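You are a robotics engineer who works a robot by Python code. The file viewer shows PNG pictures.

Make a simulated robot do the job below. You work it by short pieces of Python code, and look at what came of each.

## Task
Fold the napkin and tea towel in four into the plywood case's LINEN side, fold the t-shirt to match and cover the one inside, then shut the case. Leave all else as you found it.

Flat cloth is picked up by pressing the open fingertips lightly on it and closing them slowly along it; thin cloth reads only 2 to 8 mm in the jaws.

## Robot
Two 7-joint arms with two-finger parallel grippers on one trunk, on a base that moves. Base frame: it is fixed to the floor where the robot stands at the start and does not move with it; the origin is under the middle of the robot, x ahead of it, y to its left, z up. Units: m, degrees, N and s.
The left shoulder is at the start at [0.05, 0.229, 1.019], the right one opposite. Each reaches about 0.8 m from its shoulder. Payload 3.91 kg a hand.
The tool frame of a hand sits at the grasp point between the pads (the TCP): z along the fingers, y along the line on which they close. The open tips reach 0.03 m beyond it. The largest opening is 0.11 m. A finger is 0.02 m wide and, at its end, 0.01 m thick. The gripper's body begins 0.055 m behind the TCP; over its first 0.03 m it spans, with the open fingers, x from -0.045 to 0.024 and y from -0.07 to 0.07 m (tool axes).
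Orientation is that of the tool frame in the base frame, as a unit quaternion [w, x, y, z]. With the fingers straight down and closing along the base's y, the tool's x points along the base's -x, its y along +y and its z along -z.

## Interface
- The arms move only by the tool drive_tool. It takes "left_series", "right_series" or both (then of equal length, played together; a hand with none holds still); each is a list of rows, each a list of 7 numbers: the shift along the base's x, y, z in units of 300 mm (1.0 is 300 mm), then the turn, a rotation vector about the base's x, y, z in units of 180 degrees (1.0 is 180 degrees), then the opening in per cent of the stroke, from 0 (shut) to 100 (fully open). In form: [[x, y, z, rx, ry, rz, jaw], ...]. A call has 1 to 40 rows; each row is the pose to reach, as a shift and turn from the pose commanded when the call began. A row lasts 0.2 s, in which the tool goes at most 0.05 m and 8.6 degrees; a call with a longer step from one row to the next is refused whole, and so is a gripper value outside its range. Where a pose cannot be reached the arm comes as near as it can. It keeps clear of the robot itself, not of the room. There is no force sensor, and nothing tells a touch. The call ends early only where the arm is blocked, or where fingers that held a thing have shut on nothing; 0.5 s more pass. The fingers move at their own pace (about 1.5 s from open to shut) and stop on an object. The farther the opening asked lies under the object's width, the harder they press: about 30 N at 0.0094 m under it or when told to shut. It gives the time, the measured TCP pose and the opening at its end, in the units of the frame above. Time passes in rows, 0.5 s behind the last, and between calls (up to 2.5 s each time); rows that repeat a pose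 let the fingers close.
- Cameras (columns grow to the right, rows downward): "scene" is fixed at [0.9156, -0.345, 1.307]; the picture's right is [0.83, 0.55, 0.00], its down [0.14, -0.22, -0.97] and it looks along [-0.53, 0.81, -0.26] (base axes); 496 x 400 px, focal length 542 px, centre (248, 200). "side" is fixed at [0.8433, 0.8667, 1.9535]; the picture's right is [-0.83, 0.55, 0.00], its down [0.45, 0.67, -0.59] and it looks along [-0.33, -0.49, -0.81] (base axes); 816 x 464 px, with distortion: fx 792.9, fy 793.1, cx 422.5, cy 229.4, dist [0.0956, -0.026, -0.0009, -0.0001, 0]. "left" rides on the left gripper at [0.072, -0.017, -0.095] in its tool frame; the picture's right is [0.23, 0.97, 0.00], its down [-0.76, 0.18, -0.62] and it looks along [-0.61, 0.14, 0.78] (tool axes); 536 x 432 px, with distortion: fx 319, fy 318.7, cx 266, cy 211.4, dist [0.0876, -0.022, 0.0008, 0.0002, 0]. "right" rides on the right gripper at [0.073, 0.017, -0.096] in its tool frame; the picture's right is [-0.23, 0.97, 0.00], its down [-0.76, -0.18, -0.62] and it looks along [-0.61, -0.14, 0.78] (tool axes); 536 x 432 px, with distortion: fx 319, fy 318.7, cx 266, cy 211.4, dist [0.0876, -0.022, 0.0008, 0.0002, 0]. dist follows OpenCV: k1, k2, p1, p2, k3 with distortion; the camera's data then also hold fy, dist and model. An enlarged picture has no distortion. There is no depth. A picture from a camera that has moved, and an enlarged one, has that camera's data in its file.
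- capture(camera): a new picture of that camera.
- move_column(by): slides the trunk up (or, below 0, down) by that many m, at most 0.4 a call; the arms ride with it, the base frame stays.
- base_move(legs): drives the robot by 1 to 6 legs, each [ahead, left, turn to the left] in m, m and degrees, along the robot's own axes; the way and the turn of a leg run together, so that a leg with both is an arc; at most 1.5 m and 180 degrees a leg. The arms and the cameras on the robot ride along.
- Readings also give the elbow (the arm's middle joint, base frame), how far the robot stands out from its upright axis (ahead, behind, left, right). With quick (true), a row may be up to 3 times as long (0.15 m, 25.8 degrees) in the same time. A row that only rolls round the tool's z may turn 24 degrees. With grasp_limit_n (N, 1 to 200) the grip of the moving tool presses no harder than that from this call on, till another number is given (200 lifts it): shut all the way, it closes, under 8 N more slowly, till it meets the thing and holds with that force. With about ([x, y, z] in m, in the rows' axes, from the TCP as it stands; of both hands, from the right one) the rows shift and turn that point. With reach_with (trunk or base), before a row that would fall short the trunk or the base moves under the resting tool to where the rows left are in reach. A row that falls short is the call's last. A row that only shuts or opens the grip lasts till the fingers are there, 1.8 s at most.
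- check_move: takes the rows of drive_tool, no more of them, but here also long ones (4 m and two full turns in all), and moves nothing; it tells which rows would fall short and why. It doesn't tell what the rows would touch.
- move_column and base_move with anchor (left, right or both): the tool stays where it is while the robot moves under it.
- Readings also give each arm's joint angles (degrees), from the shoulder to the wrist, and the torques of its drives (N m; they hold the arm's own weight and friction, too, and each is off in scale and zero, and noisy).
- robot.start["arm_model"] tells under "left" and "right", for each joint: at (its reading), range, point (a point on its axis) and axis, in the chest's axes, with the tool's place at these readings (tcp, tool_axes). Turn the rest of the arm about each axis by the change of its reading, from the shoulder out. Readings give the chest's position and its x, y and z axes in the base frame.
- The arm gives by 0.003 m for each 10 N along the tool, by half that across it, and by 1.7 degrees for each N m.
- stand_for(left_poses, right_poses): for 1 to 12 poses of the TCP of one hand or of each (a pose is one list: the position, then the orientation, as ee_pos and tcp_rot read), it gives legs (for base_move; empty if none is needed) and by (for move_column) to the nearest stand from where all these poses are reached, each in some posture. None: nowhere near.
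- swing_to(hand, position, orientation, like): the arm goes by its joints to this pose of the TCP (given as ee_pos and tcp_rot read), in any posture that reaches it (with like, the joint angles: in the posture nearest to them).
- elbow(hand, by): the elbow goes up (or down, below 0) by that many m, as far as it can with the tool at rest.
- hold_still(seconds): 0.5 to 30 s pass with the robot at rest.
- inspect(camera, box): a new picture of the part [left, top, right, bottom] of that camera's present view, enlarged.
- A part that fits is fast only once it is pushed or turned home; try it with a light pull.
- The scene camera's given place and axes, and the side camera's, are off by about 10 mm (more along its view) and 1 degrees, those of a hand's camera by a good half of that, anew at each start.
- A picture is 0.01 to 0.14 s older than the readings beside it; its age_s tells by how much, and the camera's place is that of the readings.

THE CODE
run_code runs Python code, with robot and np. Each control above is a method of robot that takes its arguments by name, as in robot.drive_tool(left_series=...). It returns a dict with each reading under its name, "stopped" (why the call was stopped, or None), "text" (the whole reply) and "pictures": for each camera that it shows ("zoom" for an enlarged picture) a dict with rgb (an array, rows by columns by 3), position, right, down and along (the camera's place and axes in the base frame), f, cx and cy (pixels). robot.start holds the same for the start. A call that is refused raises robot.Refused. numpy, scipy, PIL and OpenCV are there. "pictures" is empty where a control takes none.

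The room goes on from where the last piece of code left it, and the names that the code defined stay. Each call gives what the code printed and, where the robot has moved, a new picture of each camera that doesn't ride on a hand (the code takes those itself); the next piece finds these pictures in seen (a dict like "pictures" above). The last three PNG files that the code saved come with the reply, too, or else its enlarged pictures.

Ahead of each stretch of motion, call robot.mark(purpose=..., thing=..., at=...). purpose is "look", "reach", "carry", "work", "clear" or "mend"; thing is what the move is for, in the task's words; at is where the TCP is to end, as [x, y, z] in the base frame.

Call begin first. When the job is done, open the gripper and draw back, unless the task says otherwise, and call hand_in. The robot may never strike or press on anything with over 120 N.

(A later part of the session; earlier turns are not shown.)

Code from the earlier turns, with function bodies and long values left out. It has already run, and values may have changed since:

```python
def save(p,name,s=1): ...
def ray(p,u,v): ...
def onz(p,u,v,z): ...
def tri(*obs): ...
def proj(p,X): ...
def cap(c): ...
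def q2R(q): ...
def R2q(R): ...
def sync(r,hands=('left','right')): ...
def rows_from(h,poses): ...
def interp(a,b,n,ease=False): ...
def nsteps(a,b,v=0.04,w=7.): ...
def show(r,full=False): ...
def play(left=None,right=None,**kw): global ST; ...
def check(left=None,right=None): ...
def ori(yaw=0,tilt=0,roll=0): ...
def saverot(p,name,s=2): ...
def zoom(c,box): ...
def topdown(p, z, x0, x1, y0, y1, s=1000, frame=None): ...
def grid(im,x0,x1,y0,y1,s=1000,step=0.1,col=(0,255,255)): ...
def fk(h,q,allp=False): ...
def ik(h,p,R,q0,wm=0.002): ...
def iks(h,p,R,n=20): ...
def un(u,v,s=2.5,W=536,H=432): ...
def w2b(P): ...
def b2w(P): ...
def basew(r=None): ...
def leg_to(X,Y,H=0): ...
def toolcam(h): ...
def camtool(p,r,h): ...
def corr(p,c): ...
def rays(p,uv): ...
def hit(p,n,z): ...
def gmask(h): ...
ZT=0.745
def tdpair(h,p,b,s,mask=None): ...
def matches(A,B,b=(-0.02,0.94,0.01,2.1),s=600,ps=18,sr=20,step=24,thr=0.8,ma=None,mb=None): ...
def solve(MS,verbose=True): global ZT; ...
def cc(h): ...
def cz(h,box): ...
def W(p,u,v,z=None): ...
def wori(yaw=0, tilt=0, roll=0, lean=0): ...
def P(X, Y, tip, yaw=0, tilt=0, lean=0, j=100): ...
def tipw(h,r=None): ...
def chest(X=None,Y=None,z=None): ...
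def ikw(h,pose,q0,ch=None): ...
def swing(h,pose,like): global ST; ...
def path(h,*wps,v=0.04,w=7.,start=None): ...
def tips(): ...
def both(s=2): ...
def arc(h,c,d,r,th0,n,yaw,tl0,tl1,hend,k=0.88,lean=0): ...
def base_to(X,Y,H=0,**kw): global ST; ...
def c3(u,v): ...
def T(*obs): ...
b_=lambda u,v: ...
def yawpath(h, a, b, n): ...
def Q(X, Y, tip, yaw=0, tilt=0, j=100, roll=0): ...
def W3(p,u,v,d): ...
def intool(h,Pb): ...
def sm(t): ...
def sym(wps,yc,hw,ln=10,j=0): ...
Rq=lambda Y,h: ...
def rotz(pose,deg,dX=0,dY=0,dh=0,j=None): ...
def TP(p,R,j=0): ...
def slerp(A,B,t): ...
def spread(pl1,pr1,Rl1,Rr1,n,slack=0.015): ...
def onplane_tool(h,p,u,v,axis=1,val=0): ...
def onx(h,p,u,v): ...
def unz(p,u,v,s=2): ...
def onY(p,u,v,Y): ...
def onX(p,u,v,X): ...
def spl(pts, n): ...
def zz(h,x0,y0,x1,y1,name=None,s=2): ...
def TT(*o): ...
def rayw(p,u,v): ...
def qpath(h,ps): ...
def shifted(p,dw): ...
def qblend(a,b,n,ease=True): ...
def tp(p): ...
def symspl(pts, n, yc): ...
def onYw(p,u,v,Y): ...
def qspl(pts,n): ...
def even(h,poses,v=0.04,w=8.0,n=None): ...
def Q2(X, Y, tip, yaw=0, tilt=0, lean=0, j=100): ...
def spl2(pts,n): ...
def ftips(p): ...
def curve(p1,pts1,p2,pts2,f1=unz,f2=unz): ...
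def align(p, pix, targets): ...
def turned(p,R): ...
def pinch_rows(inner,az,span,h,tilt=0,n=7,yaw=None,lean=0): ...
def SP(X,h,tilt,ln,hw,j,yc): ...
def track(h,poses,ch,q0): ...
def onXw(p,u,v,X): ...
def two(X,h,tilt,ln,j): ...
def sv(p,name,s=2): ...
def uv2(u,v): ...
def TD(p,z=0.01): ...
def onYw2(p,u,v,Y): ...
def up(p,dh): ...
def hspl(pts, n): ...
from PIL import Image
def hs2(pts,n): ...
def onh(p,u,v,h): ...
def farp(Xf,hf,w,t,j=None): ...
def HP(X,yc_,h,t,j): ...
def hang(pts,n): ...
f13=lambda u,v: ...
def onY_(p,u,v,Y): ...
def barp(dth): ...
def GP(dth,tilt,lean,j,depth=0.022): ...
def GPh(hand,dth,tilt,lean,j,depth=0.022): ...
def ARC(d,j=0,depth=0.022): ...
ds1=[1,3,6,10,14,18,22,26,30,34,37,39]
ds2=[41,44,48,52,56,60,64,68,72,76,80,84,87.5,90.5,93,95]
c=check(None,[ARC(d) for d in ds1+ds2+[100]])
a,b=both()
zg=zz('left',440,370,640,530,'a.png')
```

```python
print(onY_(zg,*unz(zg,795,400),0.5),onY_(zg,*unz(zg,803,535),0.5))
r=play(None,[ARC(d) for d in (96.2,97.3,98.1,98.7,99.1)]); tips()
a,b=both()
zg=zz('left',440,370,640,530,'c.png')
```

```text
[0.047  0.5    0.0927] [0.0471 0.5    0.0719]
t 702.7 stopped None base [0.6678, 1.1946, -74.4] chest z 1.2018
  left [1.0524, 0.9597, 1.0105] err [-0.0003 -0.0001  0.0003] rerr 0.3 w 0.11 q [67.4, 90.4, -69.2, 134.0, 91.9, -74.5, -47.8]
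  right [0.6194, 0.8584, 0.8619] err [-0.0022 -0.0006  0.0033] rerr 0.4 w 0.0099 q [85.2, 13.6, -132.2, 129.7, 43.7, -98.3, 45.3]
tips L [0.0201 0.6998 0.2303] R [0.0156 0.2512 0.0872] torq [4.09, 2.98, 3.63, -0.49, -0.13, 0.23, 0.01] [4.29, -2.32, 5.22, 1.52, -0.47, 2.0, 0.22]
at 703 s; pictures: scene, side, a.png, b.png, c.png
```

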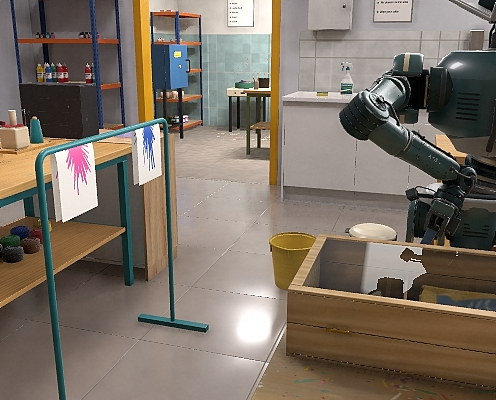

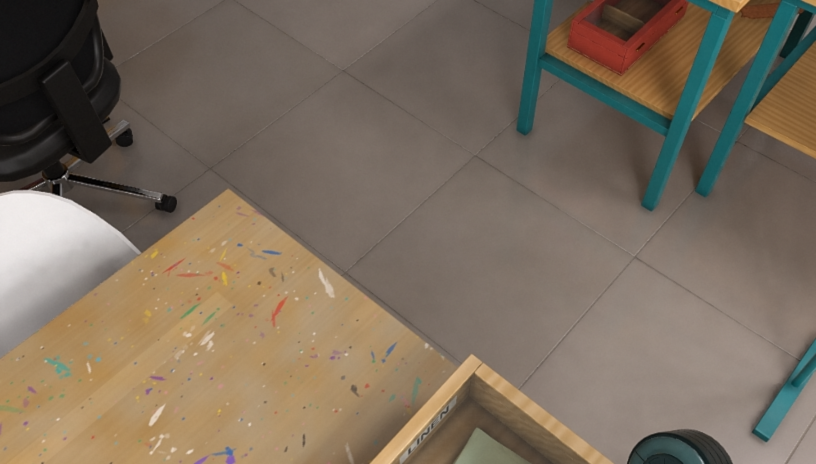

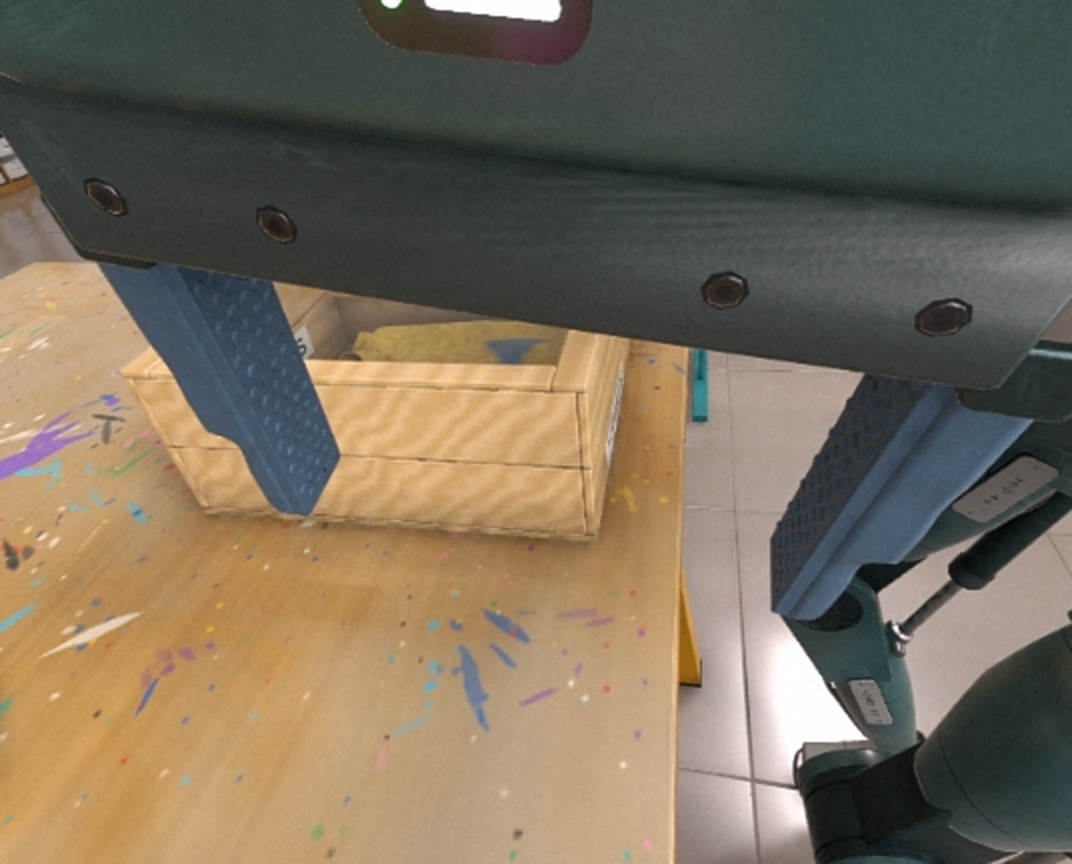

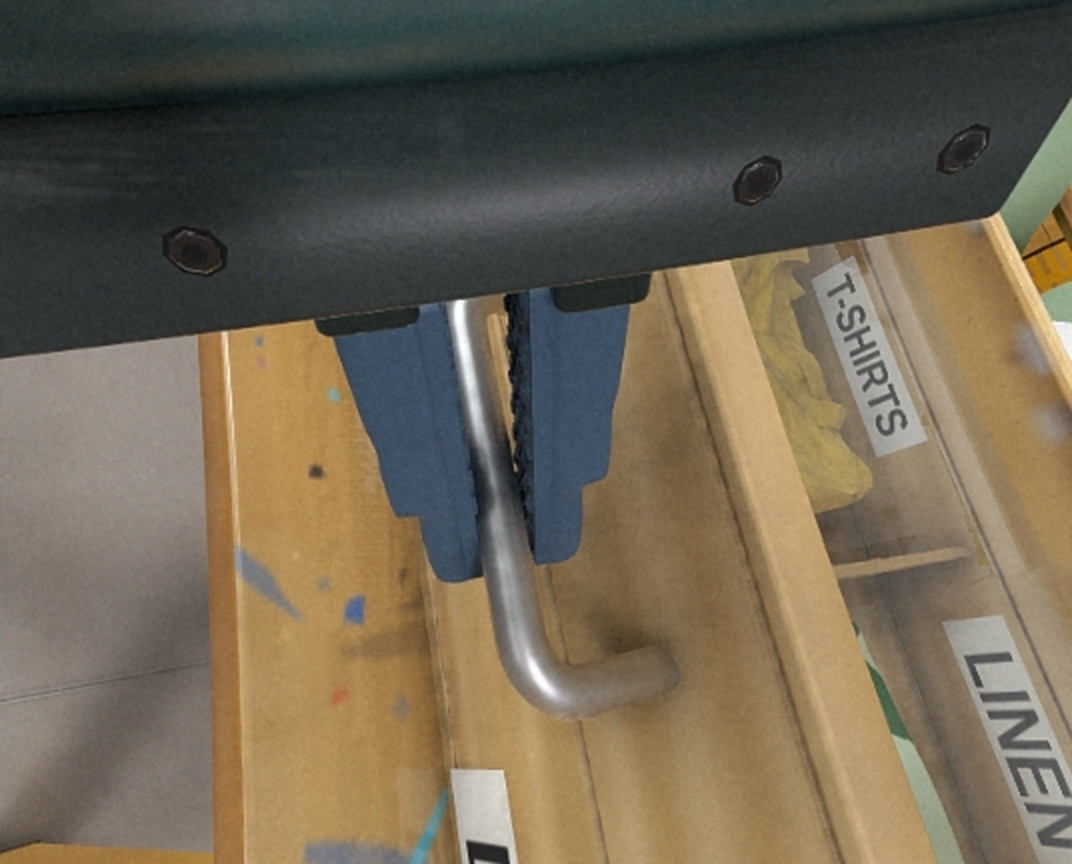

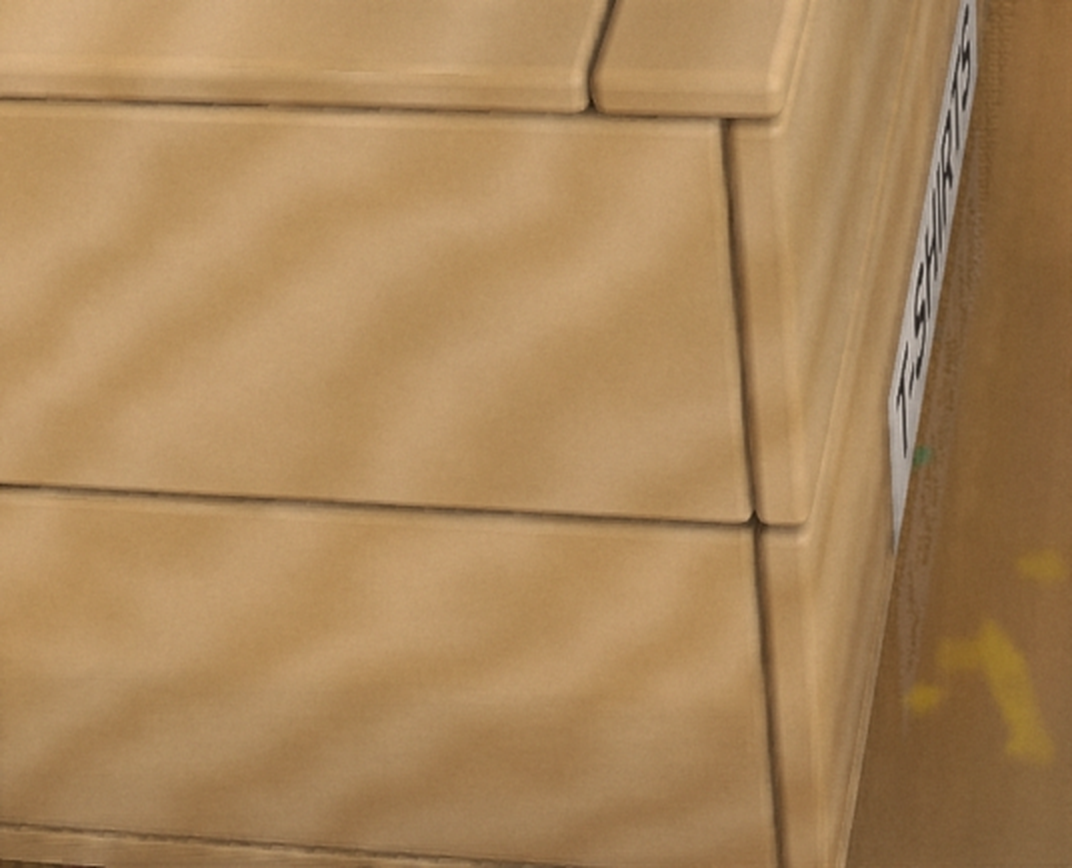

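```python
R0=[ARC(98.7,22)]
t0=b2w(R0[0][0]+R0[0][1].apply([0,0,0.03]))-[0,0,ZT]; print(t0)
R=spl([(t0[0],t0[1],t0[2],90,33,-20,22),(t0[0]-0.017,t0[1]+0.011,t0[2]+0.03,90,26,-17,22),(-0.008,0.255,0.16,90,13,-9,36),(0.0,0.19,0.225,90,3,2,75),(0.005,0.10,0.25,90,0,10,100)],13)
c=check(None,R0+R0+R)
if 'every row' in c['text']:
    robot.mark(purpose='clear',thing="plywood case's lid",at=list(map(float,R[-1][0])))
    r=play(None,R0+R0+R,grasp_limit_n=200); tips()
    a,b=both()
```

```text
[0.0158 0.2535 0.0863]
every row is in reach
t 706.2 stopped None base [0.6678, 1.1947, -74.4] chest z 1.2011
  left [1.0528, 0.9596, 1.0102] err [ 0.0001 -0.0002 -0.    ] rerr 0.3 w 0.11 q [67.4, 90.4, -69.1, 134.0, 92.1, -74.6, -47.8]
  right [0.4596, 0.8097, 1.0307] err [-0.0002 -0.0003 -0.    ] rerr 0.3 w 0.11 q [112.3, 86.6, -109.1, 132.2, 100.2, -84.1, -44.9]
tips L [0.0203 0.7002 0.23  ] R [0.0053 0.0998 0.25  ] torq [4.64, 2.53, 3.69, -0.24, -0.12, 0.12, 0.08] [3.11, -4.07, 7.47, -0.29, 0.02, 0.09, 0.09]
at 706 s; pictures: scene, side, a.png, b.png
```

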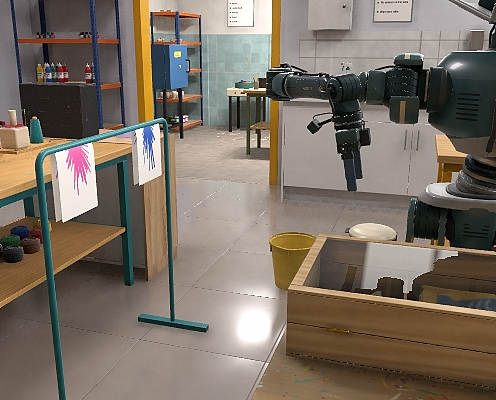

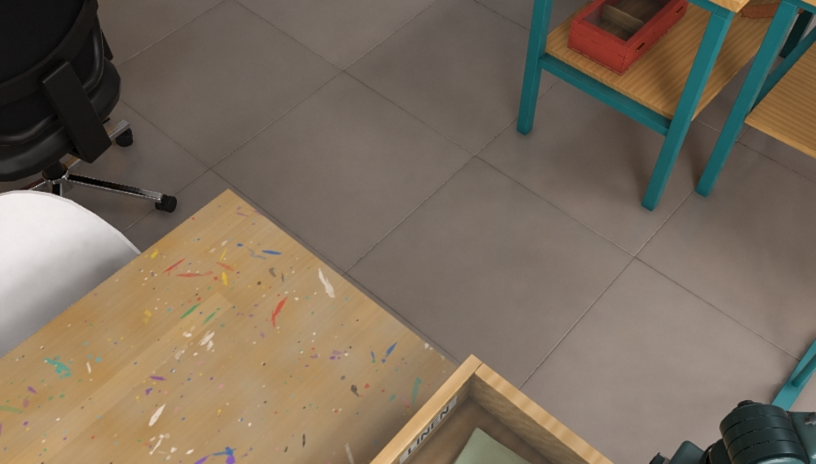

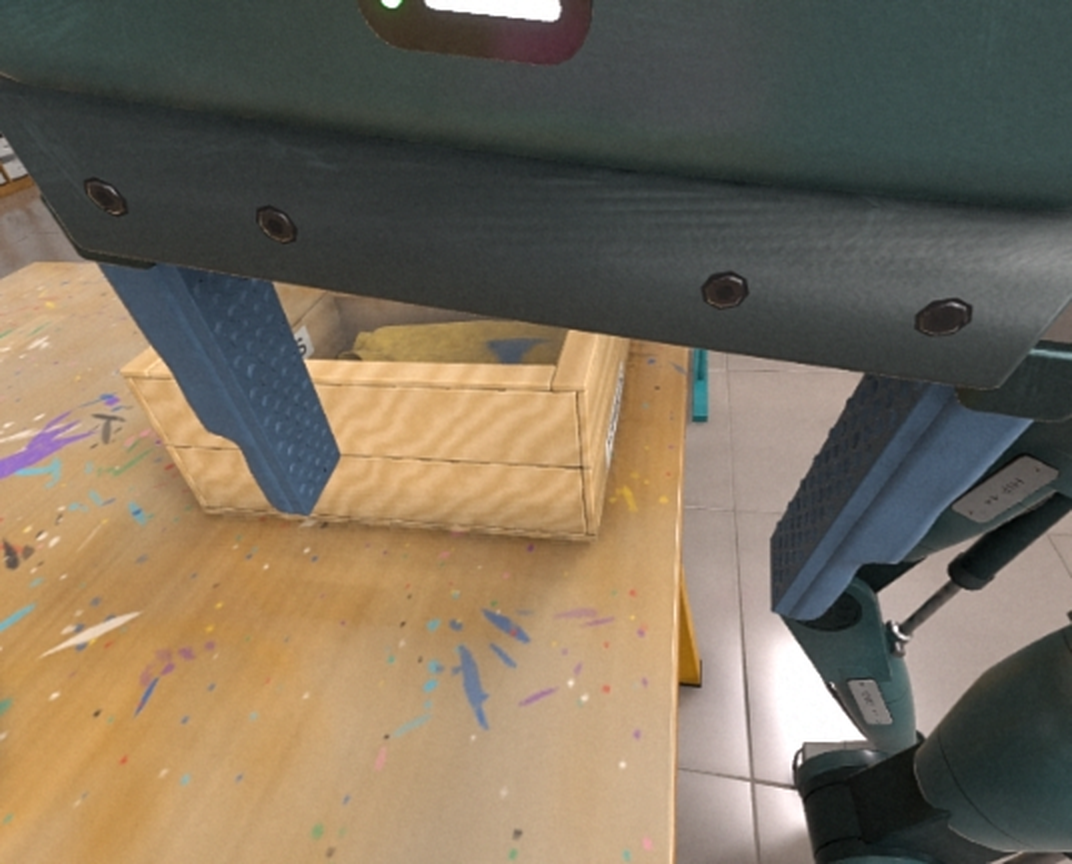

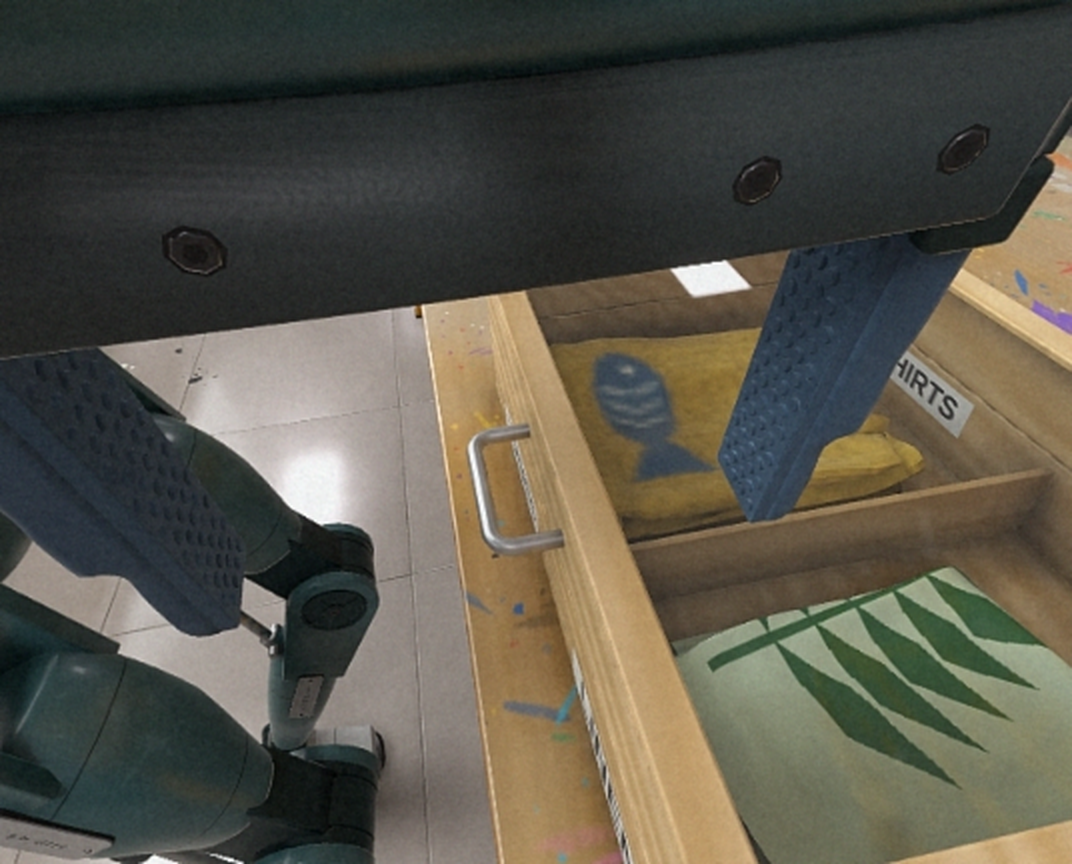

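```python
st=robot.start['pictures']; print(st.keys())
now={c_:robot.capture(camera=c_)['pictures'][c_] for c_ in ('scene','side')}
Image.fromarray(np.hstack([st['scene']['rgb'],now['scene']['rgb']])).save('a.png')
Image.fromarray(np.vstack([st['side']['rgb'],now['side']['rgb']])).save('b.png')
zg=zz('left',440,370,640,530,'c.png')
```

```text
dict_keys(['scene', 'right', 'left', 'side'])
at 706 s; pictures: a.png, b.png, c.png
```

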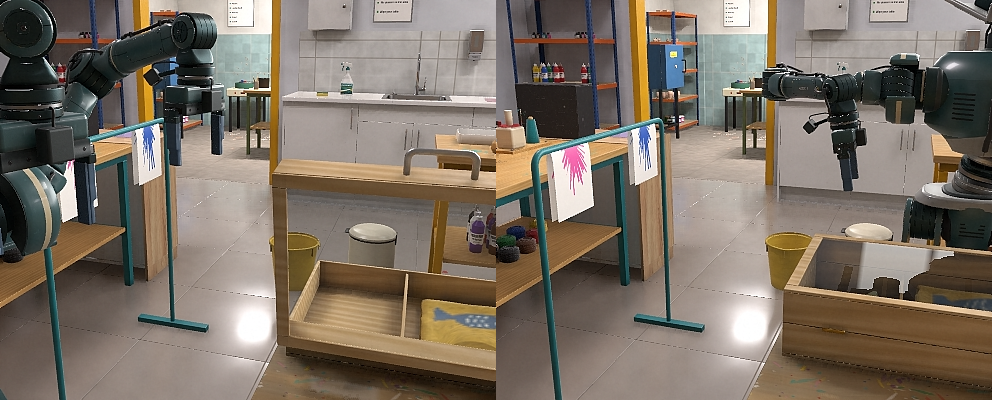

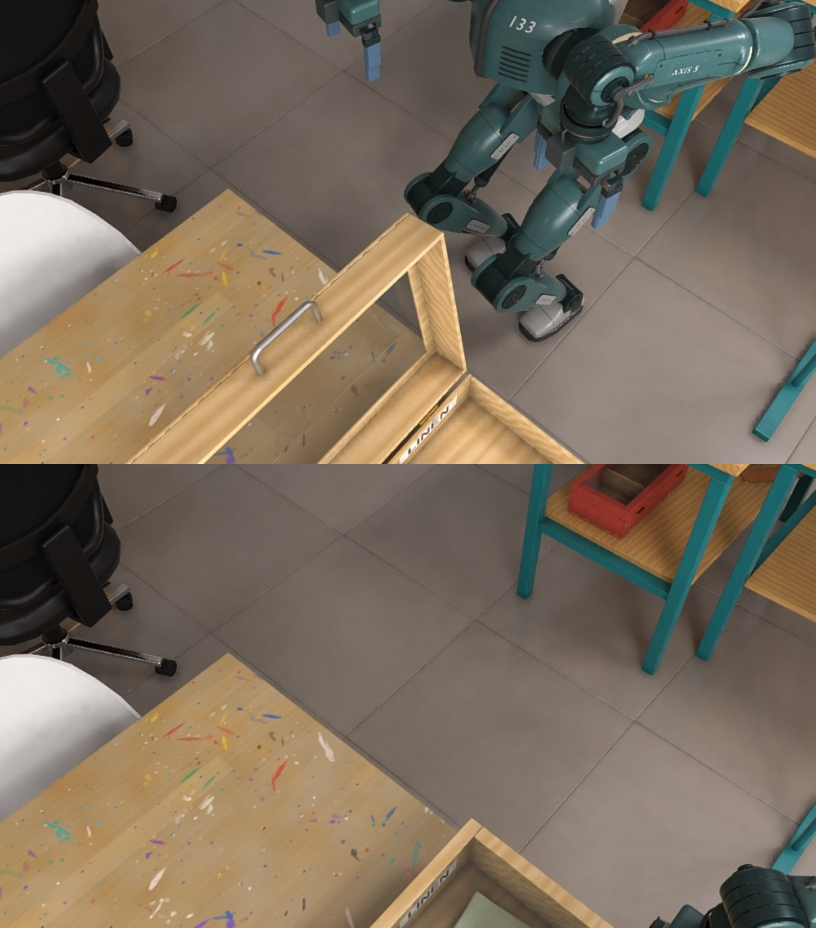

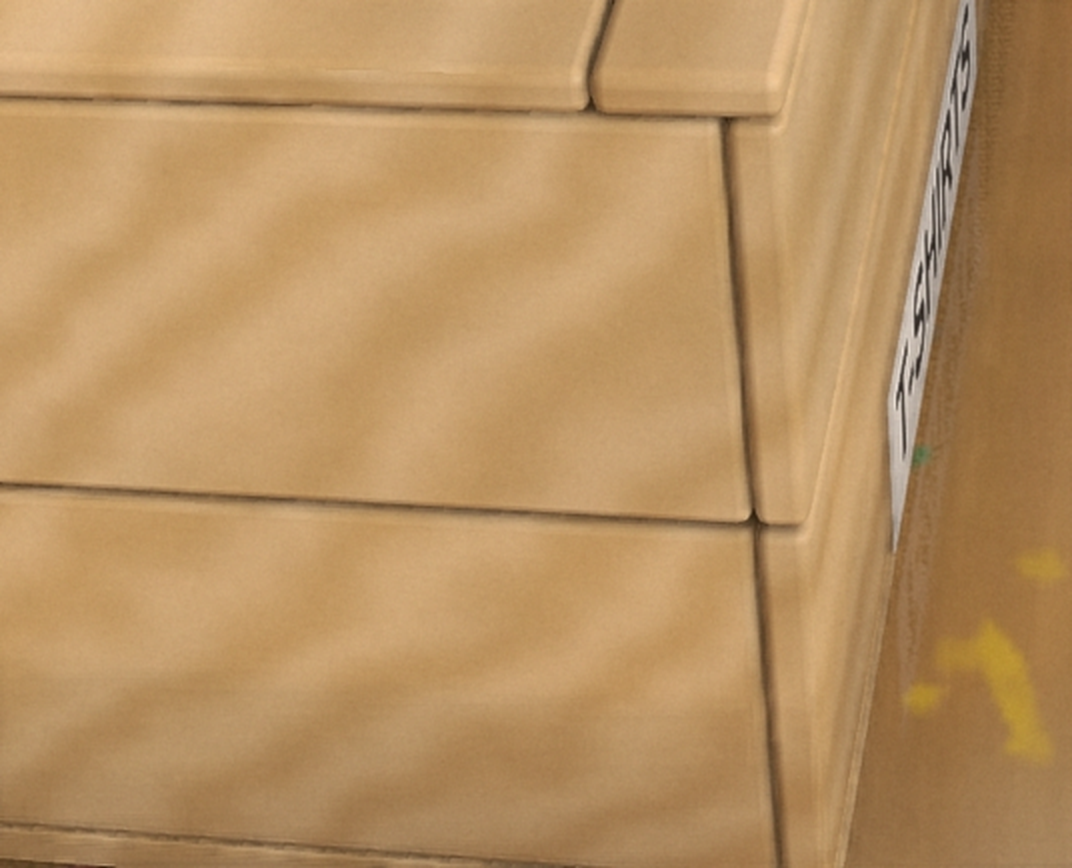

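Request:
hand_in()

```text
Handed in.
```

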